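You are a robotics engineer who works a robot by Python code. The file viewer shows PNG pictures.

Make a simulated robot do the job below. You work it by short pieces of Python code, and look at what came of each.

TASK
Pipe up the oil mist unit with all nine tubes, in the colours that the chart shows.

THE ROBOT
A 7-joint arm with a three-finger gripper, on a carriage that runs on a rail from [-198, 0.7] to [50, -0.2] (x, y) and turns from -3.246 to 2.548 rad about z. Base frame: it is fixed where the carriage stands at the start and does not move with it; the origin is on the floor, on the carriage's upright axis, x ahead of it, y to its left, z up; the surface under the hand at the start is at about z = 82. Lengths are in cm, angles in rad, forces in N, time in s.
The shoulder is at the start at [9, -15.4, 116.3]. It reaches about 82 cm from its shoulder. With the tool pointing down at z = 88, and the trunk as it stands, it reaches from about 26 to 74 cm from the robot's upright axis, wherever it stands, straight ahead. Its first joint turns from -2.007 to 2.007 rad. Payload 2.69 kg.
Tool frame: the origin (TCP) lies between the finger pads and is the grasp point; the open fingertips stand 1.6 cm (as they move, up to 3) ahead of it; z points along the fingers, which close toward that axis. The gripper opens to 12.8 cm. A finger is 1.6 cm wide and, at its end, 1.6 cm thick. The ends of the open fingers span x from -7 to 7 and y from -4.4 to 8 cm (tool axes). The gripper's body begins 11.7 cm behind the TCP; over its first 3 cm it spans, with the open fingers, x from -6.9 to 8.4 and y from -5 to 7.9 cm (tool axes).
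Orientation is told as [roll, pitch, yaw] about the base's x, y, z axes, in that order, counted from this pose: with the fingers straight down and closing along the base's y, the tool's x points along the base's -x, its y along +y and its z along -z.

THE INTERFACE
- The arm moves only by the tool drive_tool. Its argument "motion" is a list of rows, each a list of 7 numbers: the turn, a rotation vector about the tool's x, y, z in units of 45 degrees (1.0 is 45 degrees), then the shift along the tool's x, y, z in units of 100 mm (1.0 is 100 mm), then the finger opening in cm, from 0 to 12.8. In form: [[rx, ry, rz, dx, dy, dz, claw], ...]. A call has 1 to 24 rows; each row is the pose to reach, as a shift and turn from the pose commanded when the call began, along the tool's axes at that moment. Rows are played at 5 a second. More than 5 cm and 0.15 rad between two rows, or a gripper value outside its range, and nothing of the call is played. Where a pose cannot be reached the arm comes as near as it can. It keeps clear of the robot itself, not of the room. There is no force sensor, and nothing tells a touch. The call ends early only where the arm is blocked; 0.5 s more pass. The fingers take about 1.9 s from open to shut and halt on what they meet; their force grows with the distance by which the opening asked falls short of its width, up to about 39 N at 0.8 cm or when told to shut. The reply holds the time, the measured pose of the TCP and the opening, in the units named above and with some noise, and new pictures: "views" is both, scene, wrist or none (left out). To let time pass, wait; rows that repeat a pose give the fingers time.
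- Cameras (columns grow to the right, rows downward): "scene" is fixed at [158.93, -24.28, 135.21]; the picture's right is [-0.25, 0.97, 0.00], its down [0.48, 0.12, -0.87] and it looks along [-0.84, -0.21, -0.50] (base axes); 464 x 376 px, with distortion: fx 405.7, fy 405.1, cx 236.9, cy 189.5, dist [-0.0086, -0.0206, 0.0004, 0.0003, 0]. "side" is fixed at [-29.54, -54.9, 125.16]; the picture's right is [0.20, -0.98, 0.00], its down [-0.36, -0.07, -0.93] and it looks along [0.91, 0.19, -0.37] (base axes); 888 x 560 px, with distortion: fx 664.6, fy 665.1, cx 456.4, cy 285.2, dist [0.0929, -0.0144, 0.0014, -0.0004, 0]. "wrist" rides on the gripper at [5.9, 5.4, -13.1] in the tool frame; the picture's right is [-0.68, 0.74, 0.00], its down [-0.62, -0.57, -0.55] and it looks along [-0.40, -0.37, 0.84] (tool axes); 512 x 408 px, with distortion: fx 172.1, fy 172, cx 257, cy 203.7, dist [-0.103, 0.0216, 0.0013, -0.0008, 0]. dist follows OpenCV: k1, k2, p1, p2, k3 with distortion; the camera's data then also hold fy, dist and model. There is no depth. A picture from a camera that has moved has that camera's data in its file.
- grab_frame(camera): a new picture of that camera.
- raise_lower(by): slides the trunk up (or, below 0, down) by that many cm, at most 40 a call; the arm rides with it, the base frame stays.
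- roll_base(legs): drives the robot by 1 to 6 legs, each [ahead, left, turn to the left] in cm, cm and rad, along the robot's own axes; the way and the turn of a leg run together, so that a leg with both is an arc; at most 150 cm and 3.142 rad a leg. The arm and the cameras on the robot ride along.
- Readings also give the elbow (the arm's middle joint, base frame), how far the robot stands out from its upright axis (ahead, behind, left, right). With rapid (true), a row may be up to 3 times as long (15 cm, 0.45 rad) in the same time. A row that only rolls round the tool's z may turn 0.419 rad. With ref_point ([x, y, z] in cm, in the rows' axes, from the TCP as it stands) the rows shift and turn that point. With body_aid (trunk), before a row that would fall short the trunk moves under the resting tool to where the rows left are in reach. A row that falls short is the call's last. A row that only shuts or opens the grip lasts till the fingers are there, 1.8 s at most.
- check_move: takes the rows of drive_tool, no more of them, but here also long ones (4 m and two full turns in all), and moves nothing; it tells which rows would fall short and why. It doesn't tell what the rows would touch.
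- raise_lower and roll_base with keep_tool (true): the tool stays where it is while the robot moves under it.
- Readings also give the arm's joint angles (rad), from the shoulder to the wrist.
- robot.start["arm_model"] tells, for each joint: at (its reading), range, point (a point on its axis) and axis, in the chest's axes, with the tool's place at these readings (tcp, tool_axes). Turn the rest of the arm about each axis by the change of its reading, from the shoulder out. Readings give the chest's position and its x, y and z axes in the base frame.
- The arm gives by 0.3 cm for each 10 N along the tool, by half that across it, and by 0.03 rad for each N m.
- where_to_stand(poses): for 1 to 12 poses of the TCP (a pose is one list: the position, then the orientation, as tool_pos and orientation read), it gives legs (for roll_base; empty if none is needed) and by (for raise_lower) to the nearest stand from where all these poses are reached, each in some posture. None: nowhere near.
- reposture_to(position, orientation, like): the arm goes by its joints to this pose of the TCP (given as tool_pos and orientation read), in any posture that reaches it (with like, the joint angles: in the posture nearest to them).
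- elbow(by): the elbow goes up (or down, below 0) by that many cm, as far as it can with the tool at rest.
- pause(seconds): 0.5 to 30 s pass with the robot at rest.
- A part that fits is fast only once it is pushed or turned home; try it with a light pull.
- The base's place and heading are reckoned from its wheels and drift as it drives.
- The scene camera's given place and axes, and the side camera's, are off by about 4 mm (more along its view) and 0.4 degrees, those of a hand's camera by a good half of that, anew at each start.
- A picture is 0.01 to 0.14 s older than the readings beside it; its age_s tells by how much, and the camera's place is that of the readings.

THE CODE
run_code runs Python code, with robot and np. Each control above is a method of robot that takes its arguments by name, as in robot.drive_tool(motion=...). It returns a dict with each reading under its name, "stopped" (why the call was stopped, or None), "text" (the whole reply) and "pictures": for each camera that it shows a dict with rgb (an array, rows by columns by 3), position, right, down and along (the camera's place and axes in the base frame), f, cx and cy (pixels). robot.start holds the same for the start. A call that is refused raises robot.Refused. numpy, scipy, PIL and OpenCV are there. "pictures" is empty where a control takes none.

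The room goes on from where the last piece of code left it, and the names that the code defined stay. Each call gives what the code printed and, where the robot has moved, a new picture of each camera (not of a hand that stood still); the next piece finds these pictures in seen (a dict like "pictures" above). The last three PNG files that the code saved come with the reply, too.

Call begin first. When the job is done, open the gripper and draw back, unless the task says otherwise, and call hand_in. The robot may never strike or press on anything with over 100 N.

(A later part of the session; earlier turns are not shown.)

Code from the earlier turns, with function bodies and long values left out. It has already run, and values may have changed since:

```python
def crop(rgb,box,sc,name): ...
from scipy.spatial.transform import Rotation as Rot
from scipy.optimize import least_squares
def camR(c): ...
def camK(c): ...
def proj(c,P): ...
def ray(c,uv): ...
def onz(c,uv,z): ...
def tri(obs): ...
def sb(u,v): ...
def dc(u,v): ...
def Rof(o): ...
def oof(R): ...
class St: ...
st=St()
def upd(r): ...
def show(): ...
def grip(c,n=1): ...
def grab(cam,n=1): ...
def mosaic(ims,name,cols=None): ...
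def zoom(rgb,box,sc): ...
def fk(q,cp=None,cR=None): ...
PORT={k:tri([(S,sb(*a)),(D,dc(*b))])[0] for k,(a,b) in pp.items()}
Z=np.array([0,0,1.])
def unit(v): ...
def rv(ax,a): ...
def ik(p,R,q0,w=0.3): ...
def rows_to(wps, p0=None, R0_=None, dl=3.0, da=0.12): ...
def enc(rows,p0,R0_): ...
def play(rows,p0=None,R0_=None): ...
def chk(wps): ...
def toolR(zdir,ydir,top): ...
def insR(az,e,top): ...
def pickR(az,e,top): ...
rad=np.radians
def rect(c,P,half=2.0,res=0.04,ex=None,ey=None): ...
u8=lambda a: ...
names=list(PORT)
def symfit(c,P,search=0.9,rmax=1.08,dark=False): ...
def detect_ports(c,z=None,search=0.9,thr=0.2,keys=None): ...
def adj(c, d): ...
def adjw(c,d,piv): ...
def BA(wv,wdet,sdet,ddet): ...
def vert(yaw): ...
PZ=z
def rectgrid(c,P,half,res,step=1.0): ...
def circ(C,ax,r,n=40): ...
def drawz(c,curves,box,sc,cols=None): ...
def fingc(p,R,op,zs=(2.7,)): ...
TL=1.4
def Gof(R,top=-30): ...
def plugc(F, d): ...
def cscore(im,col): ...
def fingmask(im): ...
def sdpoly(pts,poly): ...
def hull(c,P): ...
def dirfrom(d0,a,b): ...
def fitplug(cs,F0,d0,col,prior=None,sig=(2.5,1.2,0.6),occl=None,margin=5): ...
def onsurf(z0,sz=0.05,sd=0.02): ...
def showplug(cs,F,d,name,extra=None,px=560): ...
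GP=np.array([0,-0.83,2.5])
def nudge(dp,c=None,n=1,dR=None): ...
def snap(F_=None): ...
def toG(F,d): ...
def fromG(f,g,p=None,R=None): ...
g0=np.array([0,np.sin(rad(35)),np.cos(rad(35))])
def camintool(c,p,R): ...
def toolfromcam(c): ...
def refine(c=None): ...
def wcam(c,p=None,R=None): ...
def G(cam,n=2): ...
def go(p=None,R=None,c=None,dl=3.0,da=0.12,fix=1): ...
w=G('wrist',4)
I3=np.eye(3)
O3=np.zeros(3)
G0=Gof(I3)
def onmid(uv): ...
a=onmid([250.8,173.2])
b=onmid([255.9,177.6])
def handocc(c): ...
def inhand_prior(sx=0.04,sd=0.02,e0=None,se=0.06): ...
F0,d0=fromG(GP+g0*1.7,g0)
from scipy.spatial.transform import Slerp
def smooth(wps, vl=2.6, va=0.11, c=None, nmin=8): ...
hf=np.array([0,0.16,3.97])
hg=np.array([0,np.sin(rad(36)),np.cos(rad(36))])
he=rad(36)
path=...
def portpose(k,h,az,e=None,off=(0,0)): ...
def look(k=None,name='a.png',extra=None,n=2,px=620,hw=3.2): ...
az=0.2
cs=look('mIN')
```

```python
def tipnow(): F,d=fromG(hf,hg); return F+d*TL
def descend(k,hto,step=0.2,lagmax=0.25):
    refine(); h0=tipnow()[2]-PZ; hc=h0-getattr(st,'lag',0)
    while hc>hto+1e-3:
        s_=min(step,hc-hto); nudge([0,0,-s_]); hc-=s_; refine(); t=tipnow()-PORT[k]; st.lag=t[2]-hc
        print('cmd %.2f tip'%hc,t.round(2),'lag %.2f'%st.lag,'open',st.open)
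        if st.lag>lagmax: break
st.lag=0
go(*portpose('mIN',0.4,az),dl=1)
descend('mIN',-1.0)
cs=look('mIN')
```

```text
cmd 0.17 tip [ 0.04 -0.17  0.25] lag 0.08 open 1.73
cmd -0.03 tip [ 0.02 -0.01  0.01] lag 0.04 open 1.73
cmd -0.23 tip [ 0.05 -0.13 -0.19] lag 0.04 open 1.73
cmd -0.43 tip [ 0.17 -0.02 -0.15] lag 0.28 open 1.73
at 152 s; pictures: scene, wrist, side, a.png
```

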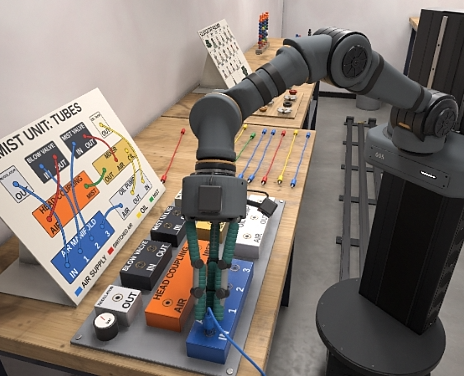

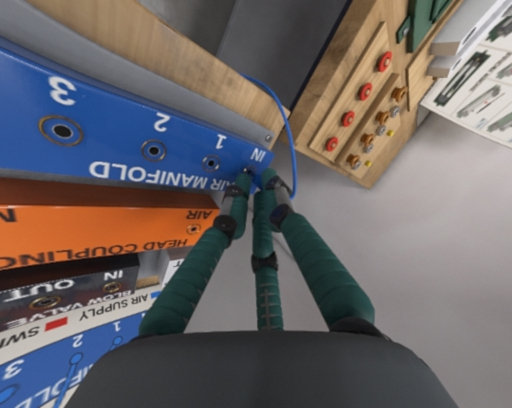

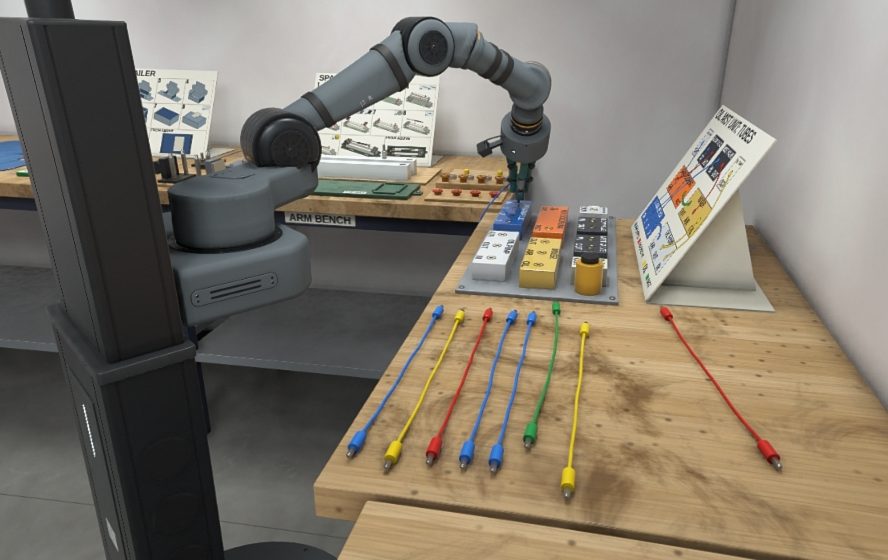

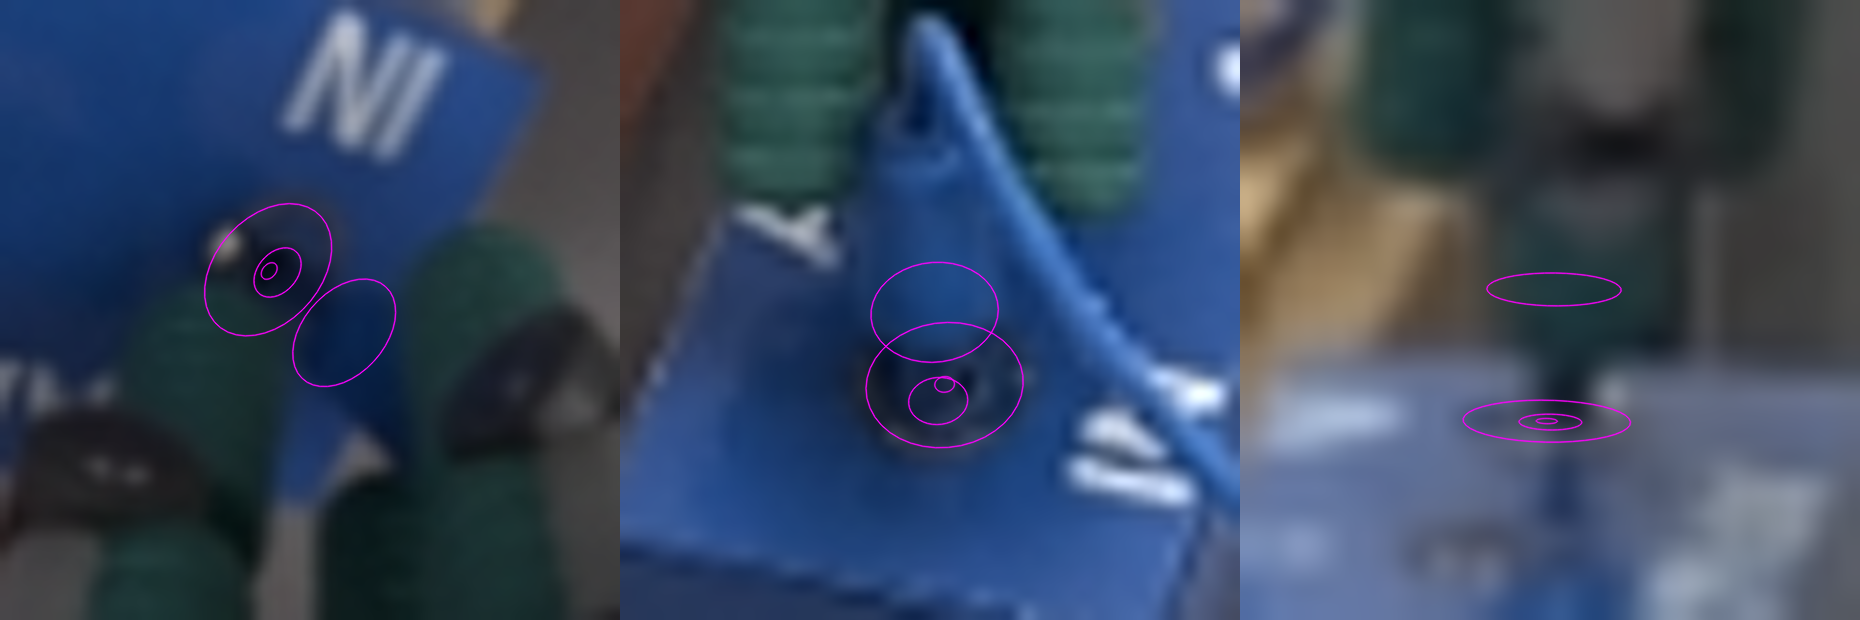

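```python
USED=set()
def vloc(c=None,skip=(),verbose=True):
    c=c or G('wrist',2); ks=[k for k in names if k not in USED and k not in skip]
    d=detect_ports(c,search=0.3,thr=0.10,keys=ks)
    if not d: print('no ports seen'); return c
    P=np.array([PORT[k] for k in d]); uv=np.array([d[k][2] for k in d]); piv=c['tp']+c['tR']@[0,0,4]
    f=lambda x:np.r_[((proj(adjw(c,x,piv),P)-uv)/0.2).ravel(),x[:3]/0.08,x[3:]/0.0018]
    r=least_squares(f,np.zeros(6),loss='soft_l1'); x=r.x; M=Rot.from_rotvec(x[3:]).as_matrix()
    st.p=M@(c['tp']-piv)+piv+x[:3]; st.R=M@c['tR']
    if verbose: print(' vloc',list(d),x[:3].round(2),(x[3:]*1000).round(1),'res',np.abs(r.fun[:-6]*.2).max().round(2))
    return wcam(c)
c=vloc(skip=['mIN']); print(tipnow()-PORT['mIN'])
nudge([0,0,0.7]); c=vloc(); print(tipnow()-PORT['mIN'])
for i in range(3):
    nudge([0,0,0.1]); c=vloc(); print(tipnow()-PORT['mIN'], st.r['tool_pos'])
cs=look('mIN',n=4)
```

```text
vloc ['hAIR', 'm3'] [-0.08 -0.01  0.03] [-0.   0.2  0.3] res 0.03
[ 0.097 -0.022 -0.123]
 vloc ['hAIR', 'm3', 'm2'] [ 0.09 -0.1   0.07] [0.1 0.3 0.9] res 0.16
[ 0.059 -0.073  0.292]
 vloc ['m3', 'm2'] [-0.   -0.06 -0.02] [-0.  -0.3 -0.2] res 0.13
[ 0.063 -0.053  0.439] [117.3, -39.1, 91.41]
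 vloc ['m3', 'm2'] [ 0.02 -0.09 -0.01] [-0.1 -0.3 -0.2] res 0.14
[ 0.06  -0.053  0.529] [117.35, -39.21, 91.47]
 vloc ['hAIR', 'm3', 'm2'] [0.01 0.05 0.03] [ 0.1  0.1 -0.2] res 0.15
[ 0.06  -0.063  0.601] [117.27, -39.02, 91.63]
at 155 s; pictures: scene, wrist, side, a.png
```

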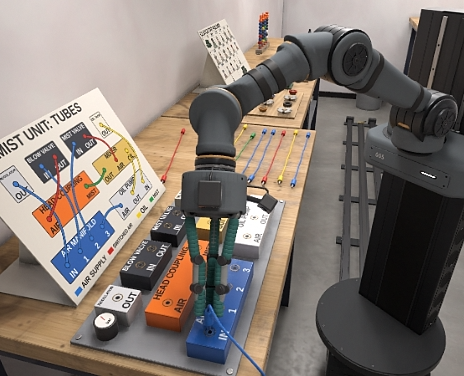

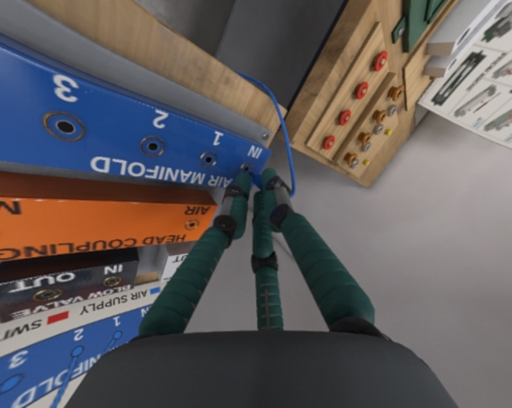

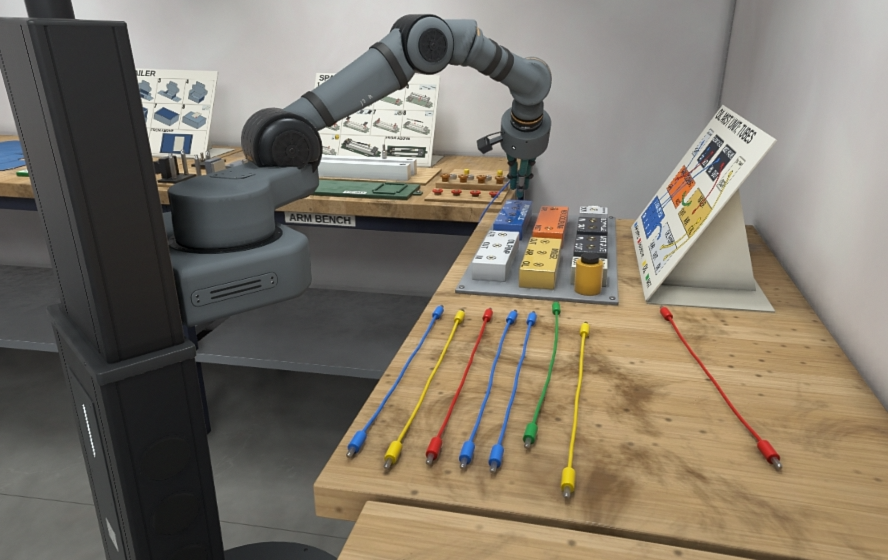

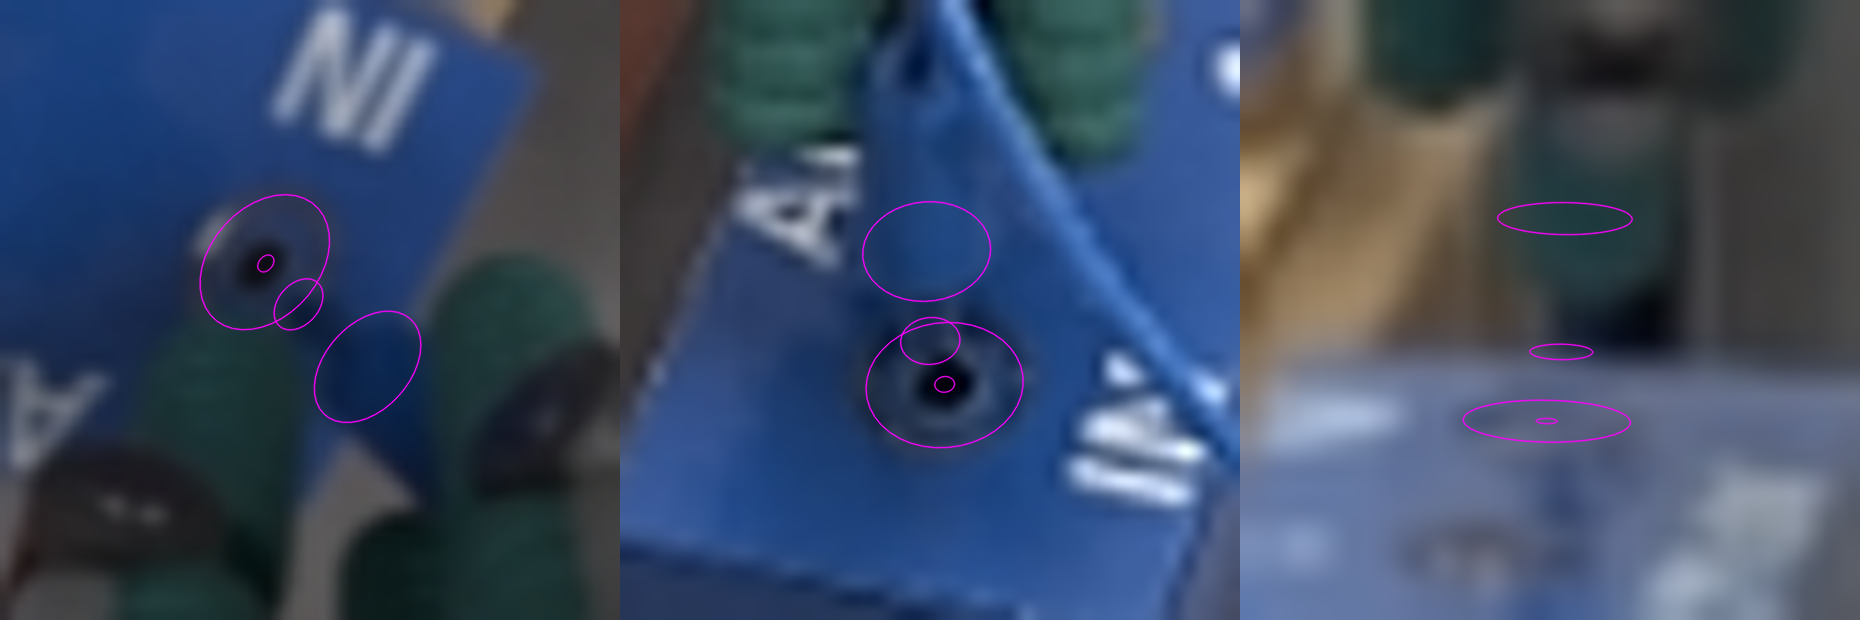

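```python
def align(k,h,off=(0,0),n=2,verbose=False):
    for i in range(n):
        vloc(verbose=verbose,skip=[k] if h<0.9 else []); er=PORT[k]+[off[0],off[1],h]-tipnow()
        if np.abs(er).max()<0.025: break
        nudge(er)
    else: vloc(verbose=verbose,skip=[k] if h<0.9 else [])
    st.hc=tipnow()[2]-PZ; print('aligned',(tipnow()-PORT[k]).round(2))
def descend(k,hto,step=0.2,lagmax=0.25):
    while st.hc>hto+1e-3:
        s_=min(step,st.hc-hto); nudge([0,0,-s_]); st.hc-=s_; c=vloc(skip=[k],verbose=False); t=tipnow()-PORT[k]; st.lag=t[2]-st.hc
        print('cmd %.2f tip'%st.hc,t.round(2),'lag %.2f'%st.lag,'open',st.open)
        if st.lag>lagmax: break
align('mIN',0.3,off=(-0.02,0.04))
descend('mIN',-1.0,step=0.15,lagmax=0.3)
cs=look('mIN',n=3)
```

```text
aligned [-0.05 -0.01  0.23]
cmd 0.08 tip [-0.08  0.06 -0.01] lag -0.09 open 1.71
cmd -0.07 tip [-0.08  0.05 -0.01] lag 0.06 open 1.71
cmd -0.22 tip [-0.07  0.06 -0.18] lag 0.03 open 1.71
cmd -0.37 tip [-0.07  0.03 -0.31] lag 0.06 open 1.71
cmd -0.52 tip [-0.07  0.03 -0.35] lag 0.17 open 1.71
cmd -0.67 tip [-0.08  0.01 -0.52] lag 0.14 open 1.68
cmd -0.82 tip [-0.07  0.05 -0.53] lag 0.29 open 1.71
cmd -0.97 tip [-0.08  0.05 -0.75] lag 0.21 open 1.67
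cmd -1.00 tip [-0.07  0.06 -0.71] lag 0.29 open 1.67
at 161 s; pictures: scene, wrist, side, a.png
```

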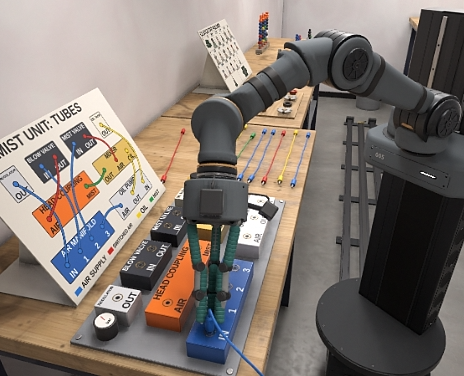

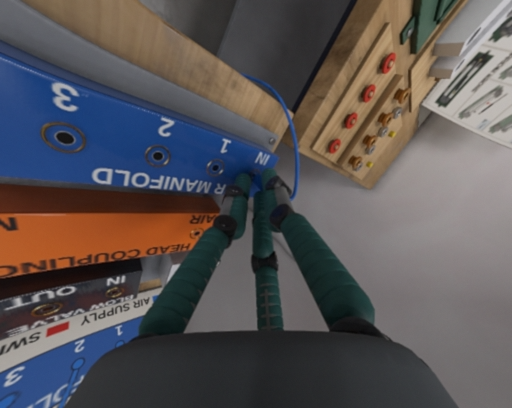

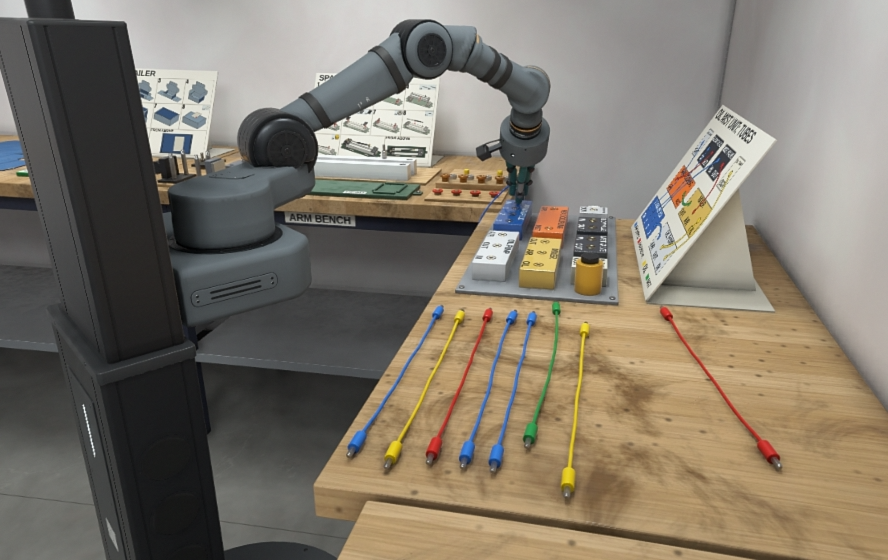

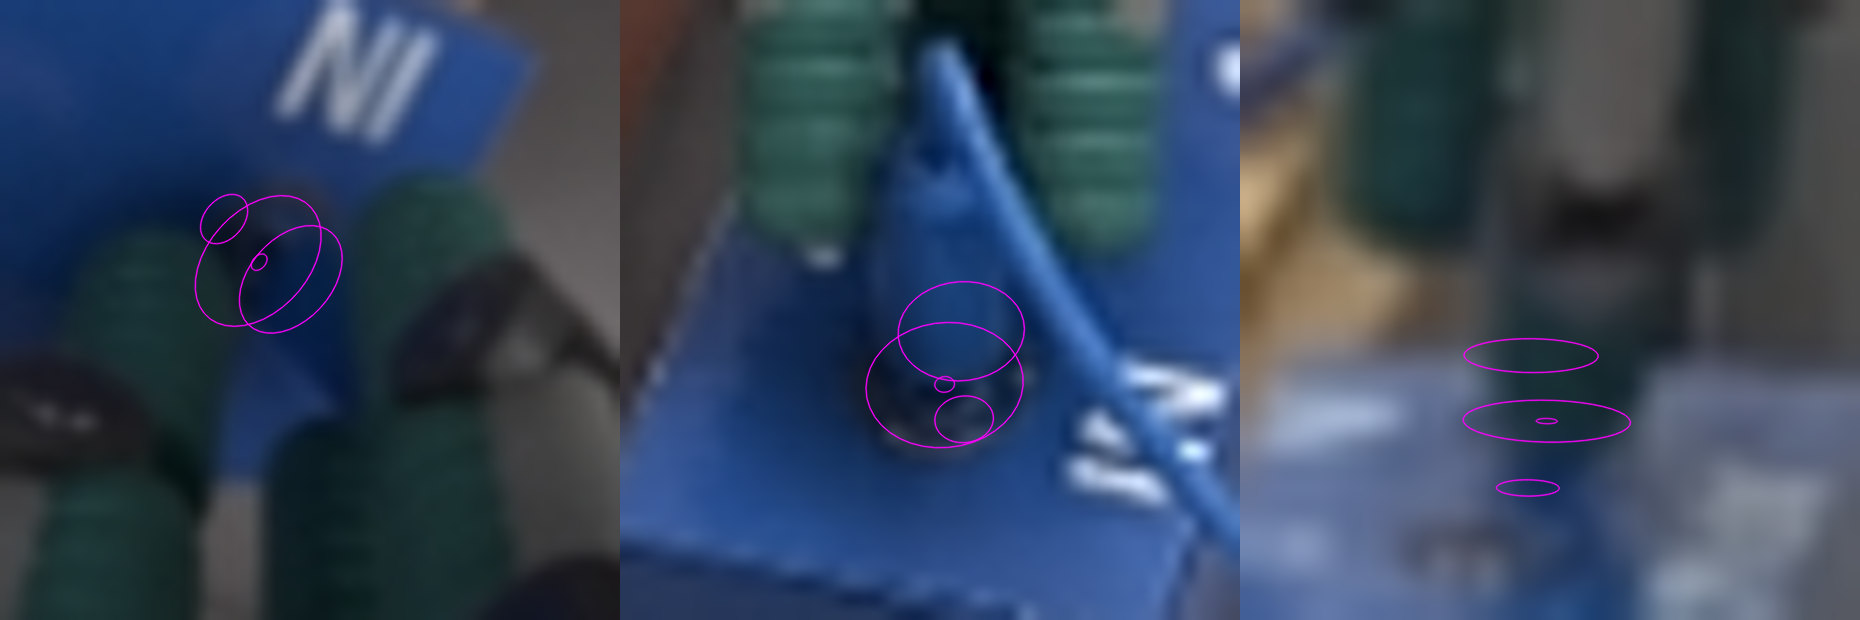

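```python
descend('mIN',-2.0,step=0.15,lagmax=0.5)
def look(k=None,name='a.png',extra=None,n=2,px=620,hw=3.2,draw=True):
    cs=[vloc(G('wrist',n),skip=[k],verbose=False) if k else G('wrist',n),G('scene',n),G('side',n)]; F,d=fromG(hf,hg); ims=[]; ctr=PORT[k]+Z*1.0 if k else F
    cur=plugc(F,d)[:3:2]+([circ(PORT[k],Z,0.8),circ(PORT[k],Z,0.1)] if k else [])+(extra or [])
    for c in cs:
        uv=proj(c,[ctr])[0]; h=int(max(12,hw*c['f']/((ctr-c['position'])@c['along']))); box=(uv[0]-h,uv[1]-h,uv[0]+h,uv[1]+h)
        c=dict(c); c['rgb']=u8(255*(c['avg']/255)**0.7)
        ims.append(drawz(c,cur if draw else [],box,px/(2*h)))
    mosaic(ims,name); return cs
cs=look('mIN',n=4)
```

```text
cmd -1.15 tip [-0.08  0.06 -0.86] lag 0.29 open 1.67
cmd -1.30 tip [-0.07  0.07 -0.86] lag 0.44 open 1.67
cmd -1.45 tip [-0.08  0.01 -1.  ] lag 0.45 open 1.67
cmd -1.60 tip [-0.09  0.   -1.08] lag 0.52 open 1.67
at 164 s; pictures: scene, wrist, side, a.png
```

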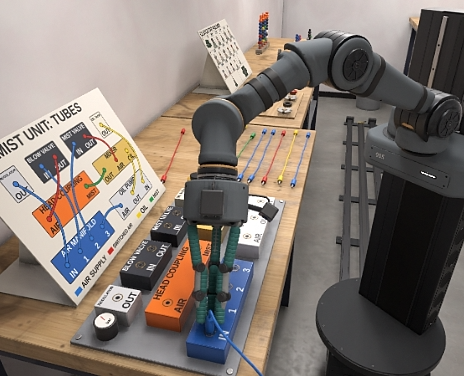

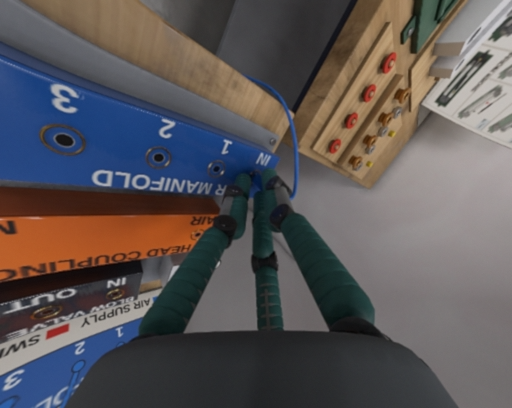

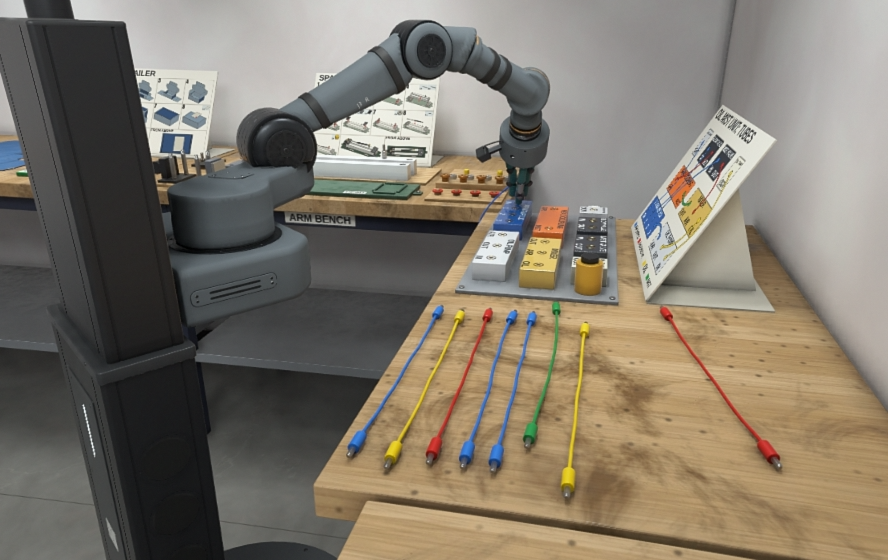

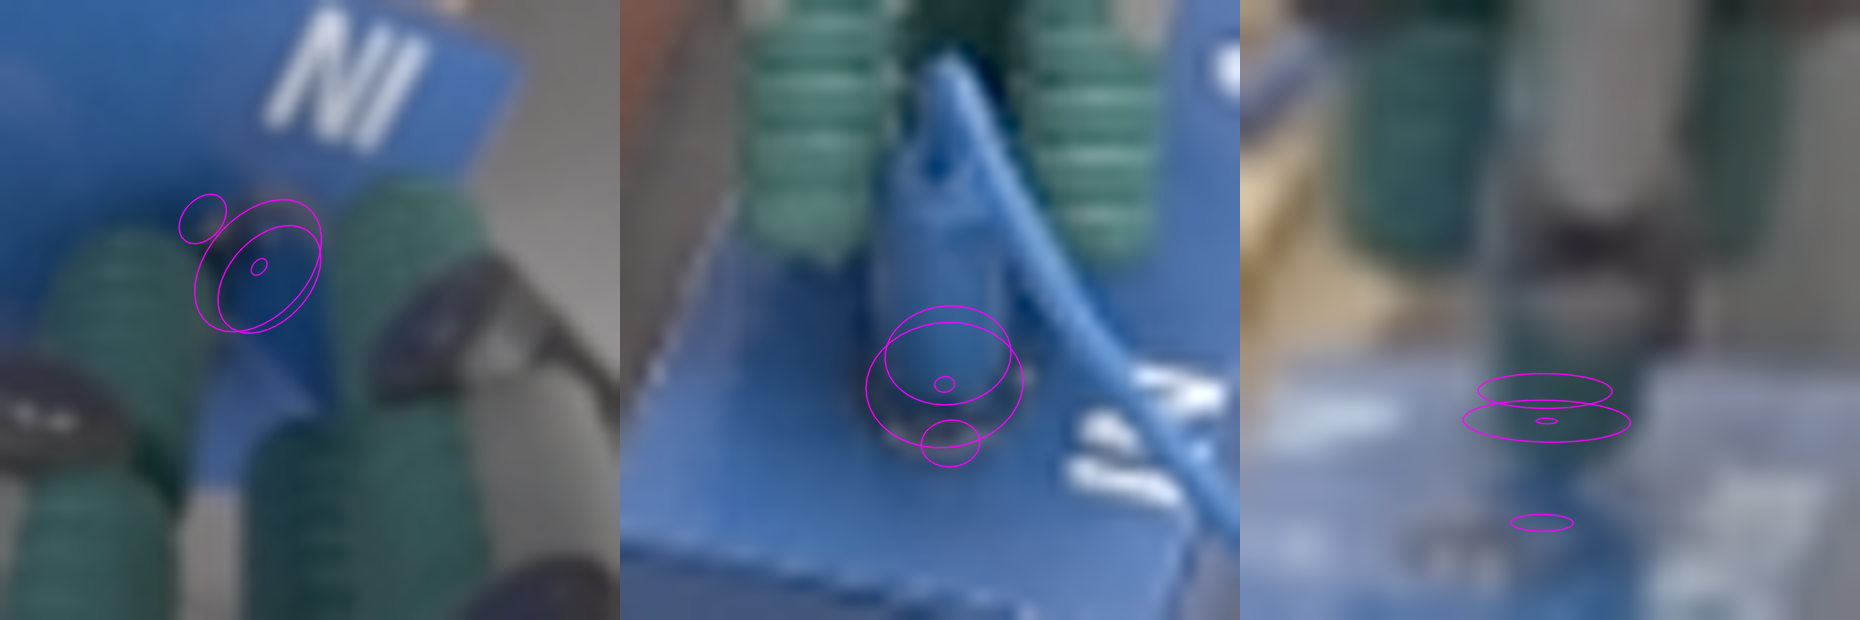

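```python
nudge([0,0,0.45]); vloc(skip=['mIN']); print(tipnow()-PORT['mIN'])
grip(2.05,2); print(st.open)
nudge([0,0,0.5],c=2.6,n=2); vloc(skip=['mIN']); print(tipnow()-PORT['mIN'],st.open)
seat=plugc(PORT['mIN'],-Z)[:2]
cs=look('mIN',n=4,extra=seat)
```

```text
vloc ['m3'] [ 0.01  0.02 -0.01] [ 0.  -0.1 -0.2] res 0.01
[-0.072  0.084 -0.973]
1.99
 vloc ['m3'] [ 0.08  0.04 -0.02] [ 0.  -0.2 -0.3] res 0.02
[-0.093  0.051 -0.74 ] 2.6
at 166 s; pictures: scene, wrist, side, a.png
```

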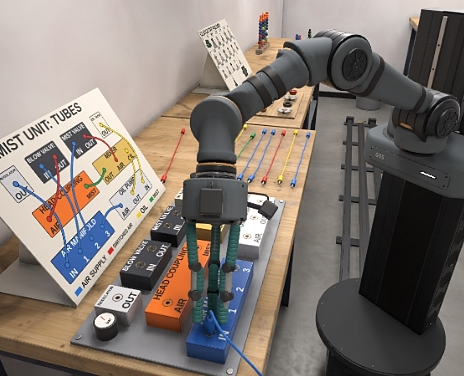

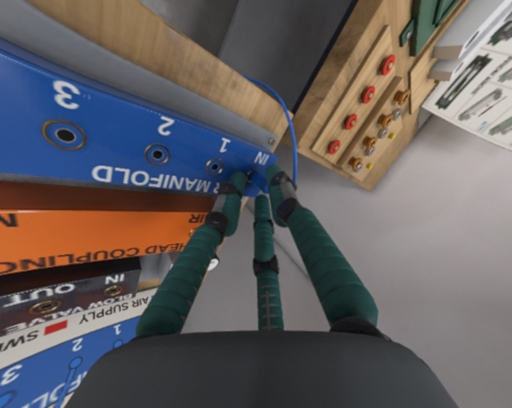

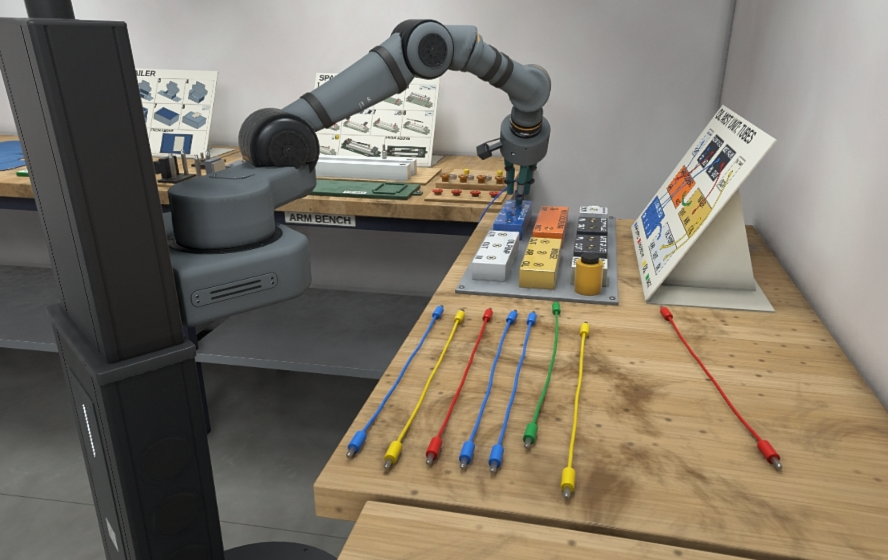

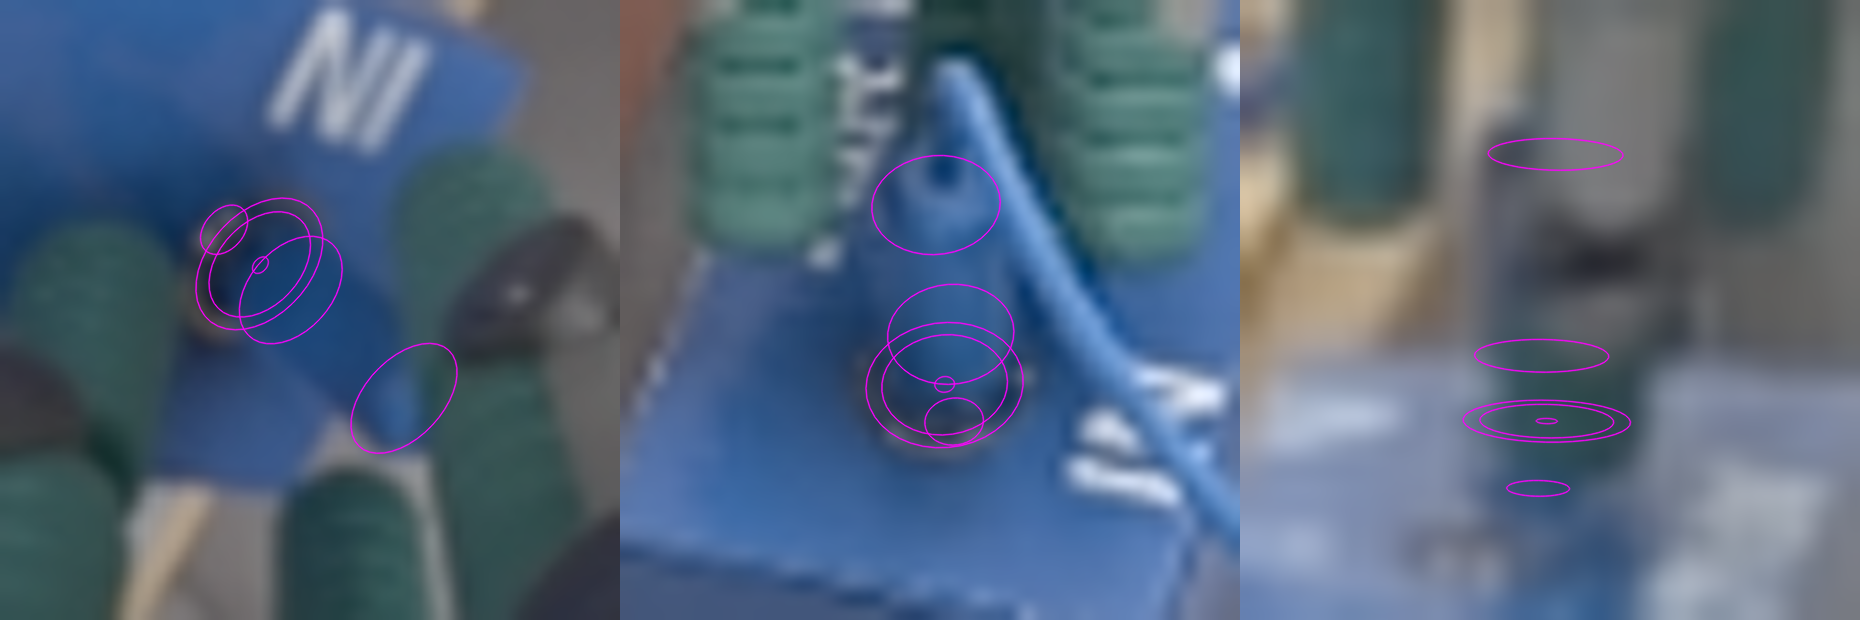

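```python
def setgrasp(s_,e,gp=None):
    global hf,hg,he
    he=e; hg=np.array([0,np.sin(e),np.cos(e)]); hf=(GP if gp is None else gp)+hg*s_
setgrasp(2.1,rad(25))
p,R=portpose('mIN',-1.05,az); print(chk([(p,R)]))
go(p+Z*0.2,R,dl=0.3,da=0.04)
align('mIN',-1.05,off=(-0.03,0.02))
grip(0.8,2); print(st.open); vloc(skip=['mIN']); print(tipnow()-PORT['mIN'])
cs=look('mIN',n=3,extra=seat,name='b.png')
descend('mIN',-2.2,step=0.15,lagmax=0.55)
cs=look('mIN',n=4,extra=seat)
```

```text
every row is in reach
aligned [-0.03  0.02 -1.04]
1.73
 vloc ['m3', 'm2'] [ 0.02  0.03 -0.05] [ 0.  -0.5 -0.7] res 0.1
[-0.007  0.058 -1.021]
cmd -1.19 tip [-0.01  0.06 -1.02] lag 0.18 open 1.73
cmd -1.34 tip [-0.01  0.05 -1.04] lag 0.30 open 1.73
cmd -1.49 tip [ 0.    0.05 -0.98] lag 0.51 open 1.73
cmd -1.64 tip [-0.    0.04 -1.04] lag 0.60 open 1.73
at 171 s; pictures: scene, wrist, side, b.png, a.png
```

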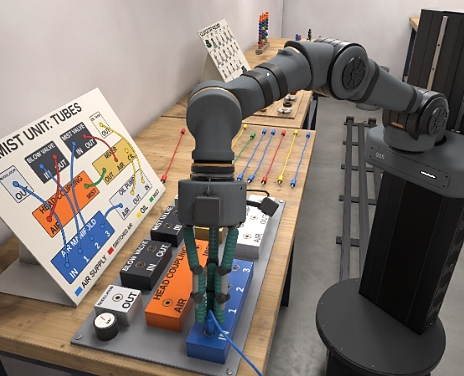

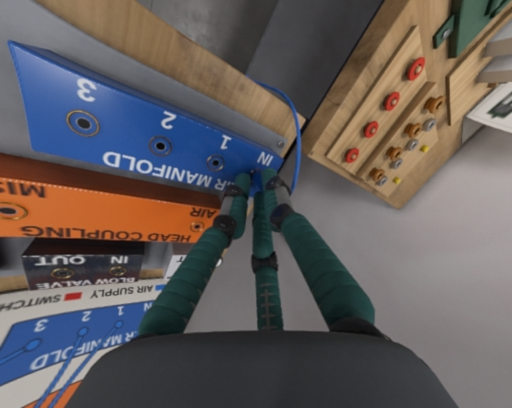

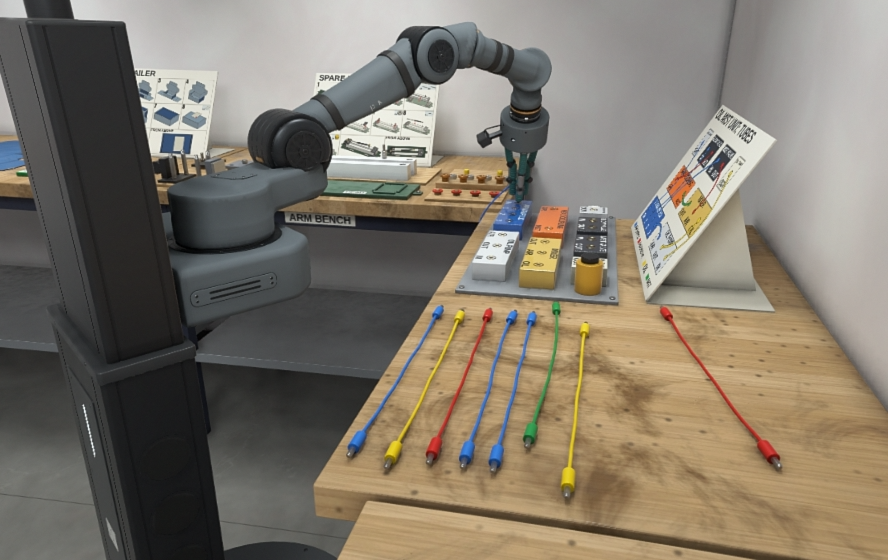

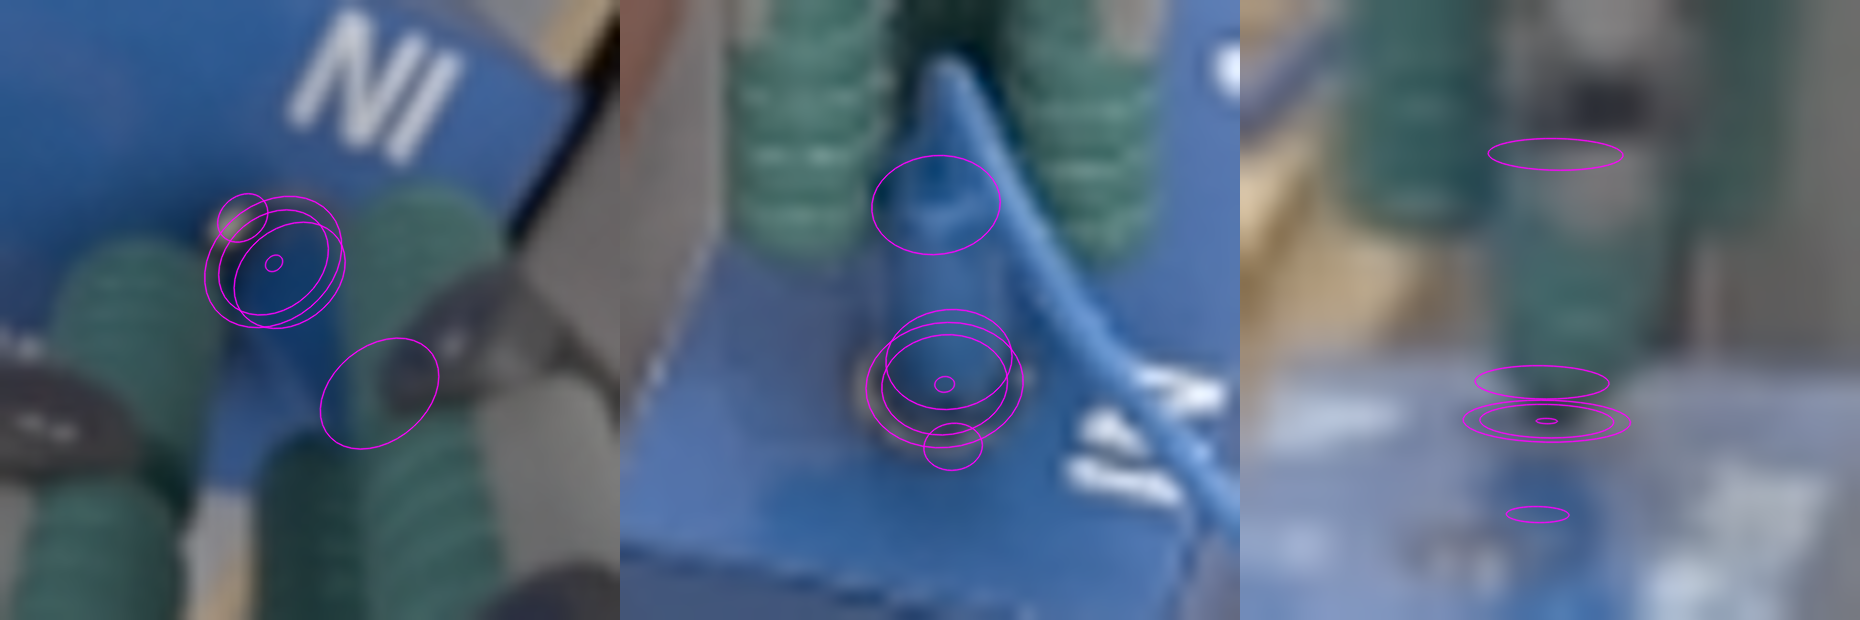

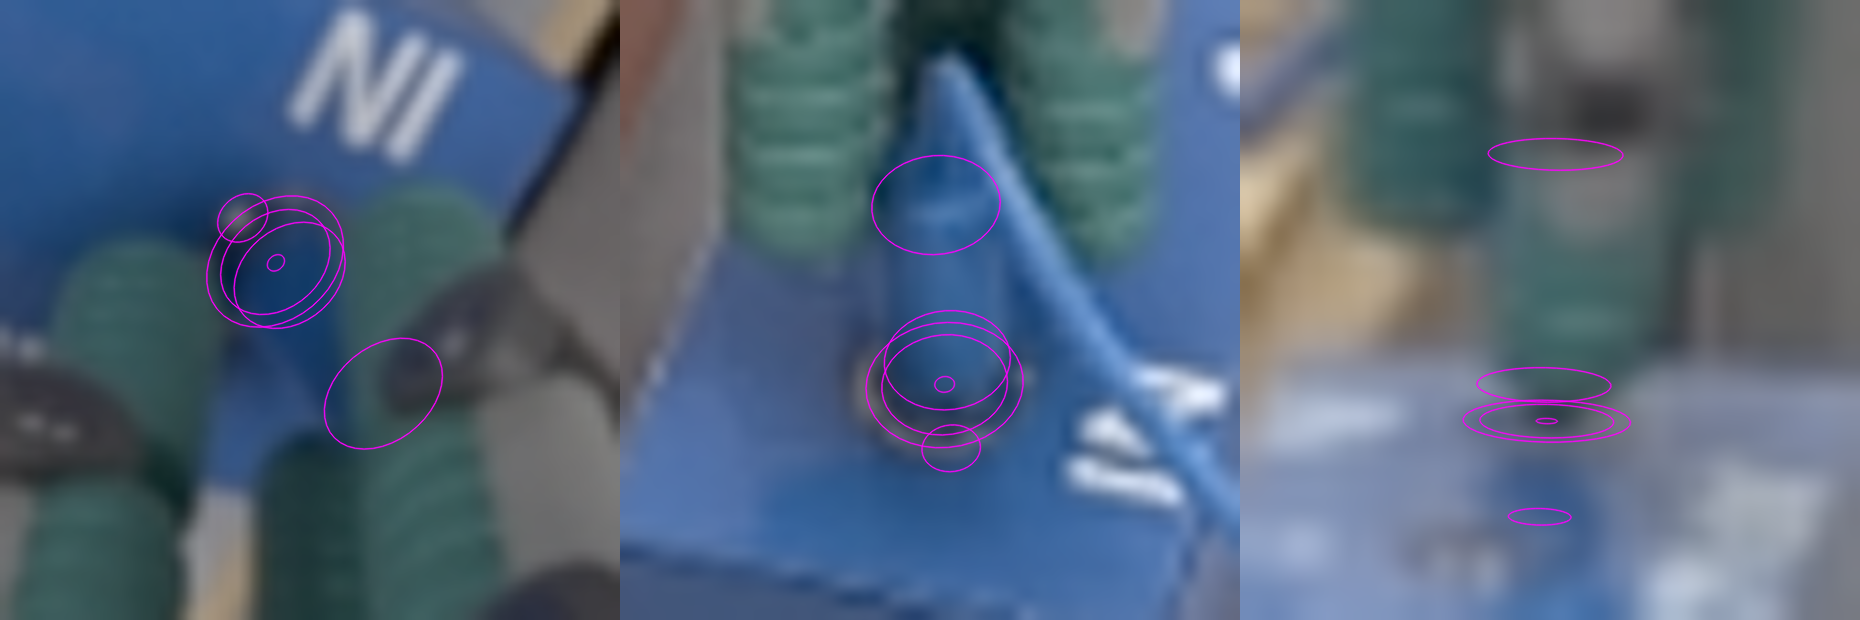

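```python
grip(0,1)
descend('mIN',-2.6,step=0.15,lagmax=1.05)
cs=look('mIN',n=4,extra=seat)
```

```text
cmd -1.79 tip [-0.    0.04 -1.08] lag 0.71 open 1.73
cmd -1.94 tip [-0.    0.03 -1.37] lag 0.57 open 1.73
cmd -2.09 tip [ 0.    0.04 -1.53] lag 0.57 open 1.73
cmd -2.24 tip [ 0.    0.04 -1.53] lag 0.71 open 1.73
cmd -2.39 tip [ 0.01  0.04 -1.56] lag 0.83 open 1.73
cmd -2.54 tip [ 0.02  0.03 -1.56] lag 0.98 open 1.73
cmd -2.60 tip [ 0.03  0.01 -1.58] lag 1.02 open 1.73
at 175 s; pictures: scene, wrist, side, a.png
```

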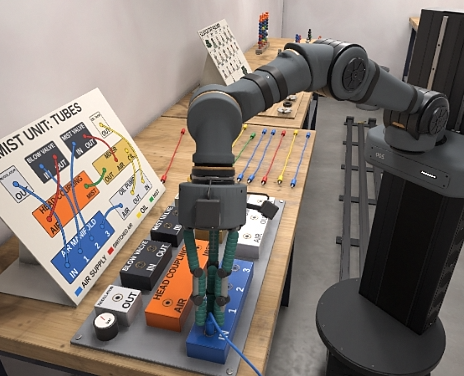

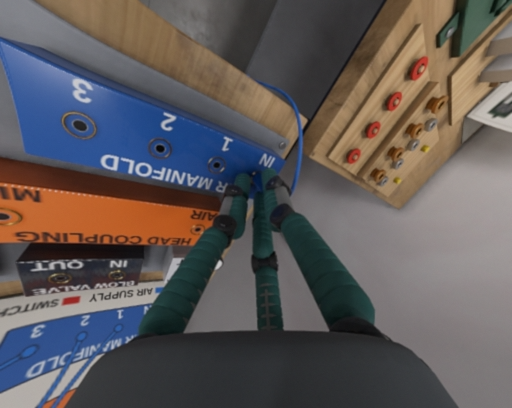

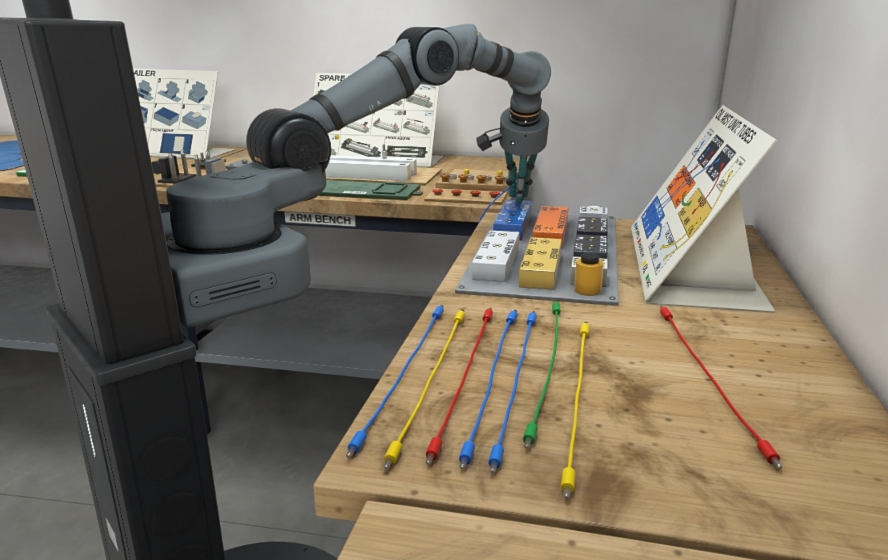

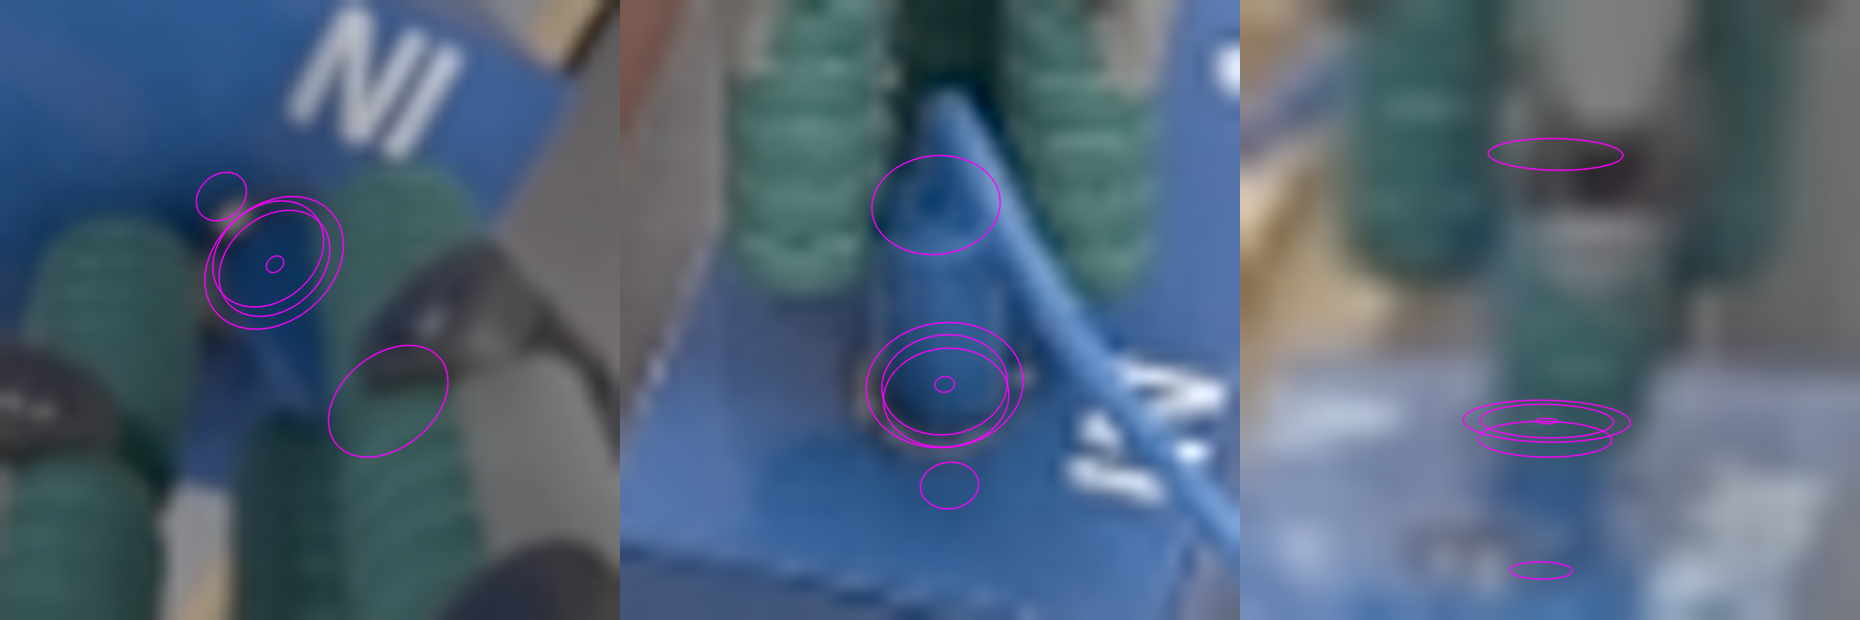

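```python
def pulltest(k,amount=0.4):
    vloc(skip=[k],verbose=False); t0=tipnow()[2]-PZ; nudge([0,0,t0-st.hc],n=2); st.hc=t0
    vloc(skip=[k],verbose=False); t1=tipnow()[2]-PZ
    nudge([0,0,amount],n=2); st.hc+=amount; vloc(skip=[k],verbose=False); t2=tipnow()[2]-PZ
    print('pull: pushed %.2f eased %.2f pulled %.2f (cmd %.2f)'%(t0,t1,t2,st.hc))
    nudge([0,0,-amount+0.05]); st.hc-=amount-0.05
    return t2-t0
pulltest('mIN')
def release(back=4.0,op=2.7):
    grip(2.05,2); nudge([0,0,0.6],c=op,n=2); refine()
    u_=st.R[:,2].copy(); u_[2]=0; u_=unit(u_)
    nudge(-u_*back*0.8+Z*back*0.6,n=6); refine()
release()
cs=look('mIN',n=3,extra=seat)
```

```text
pull: pushed -1.58 eased -1.62 pulled -1.57 (cmd -1.18)
at 180 s; pictures: scene, wrist, side, a.png
```

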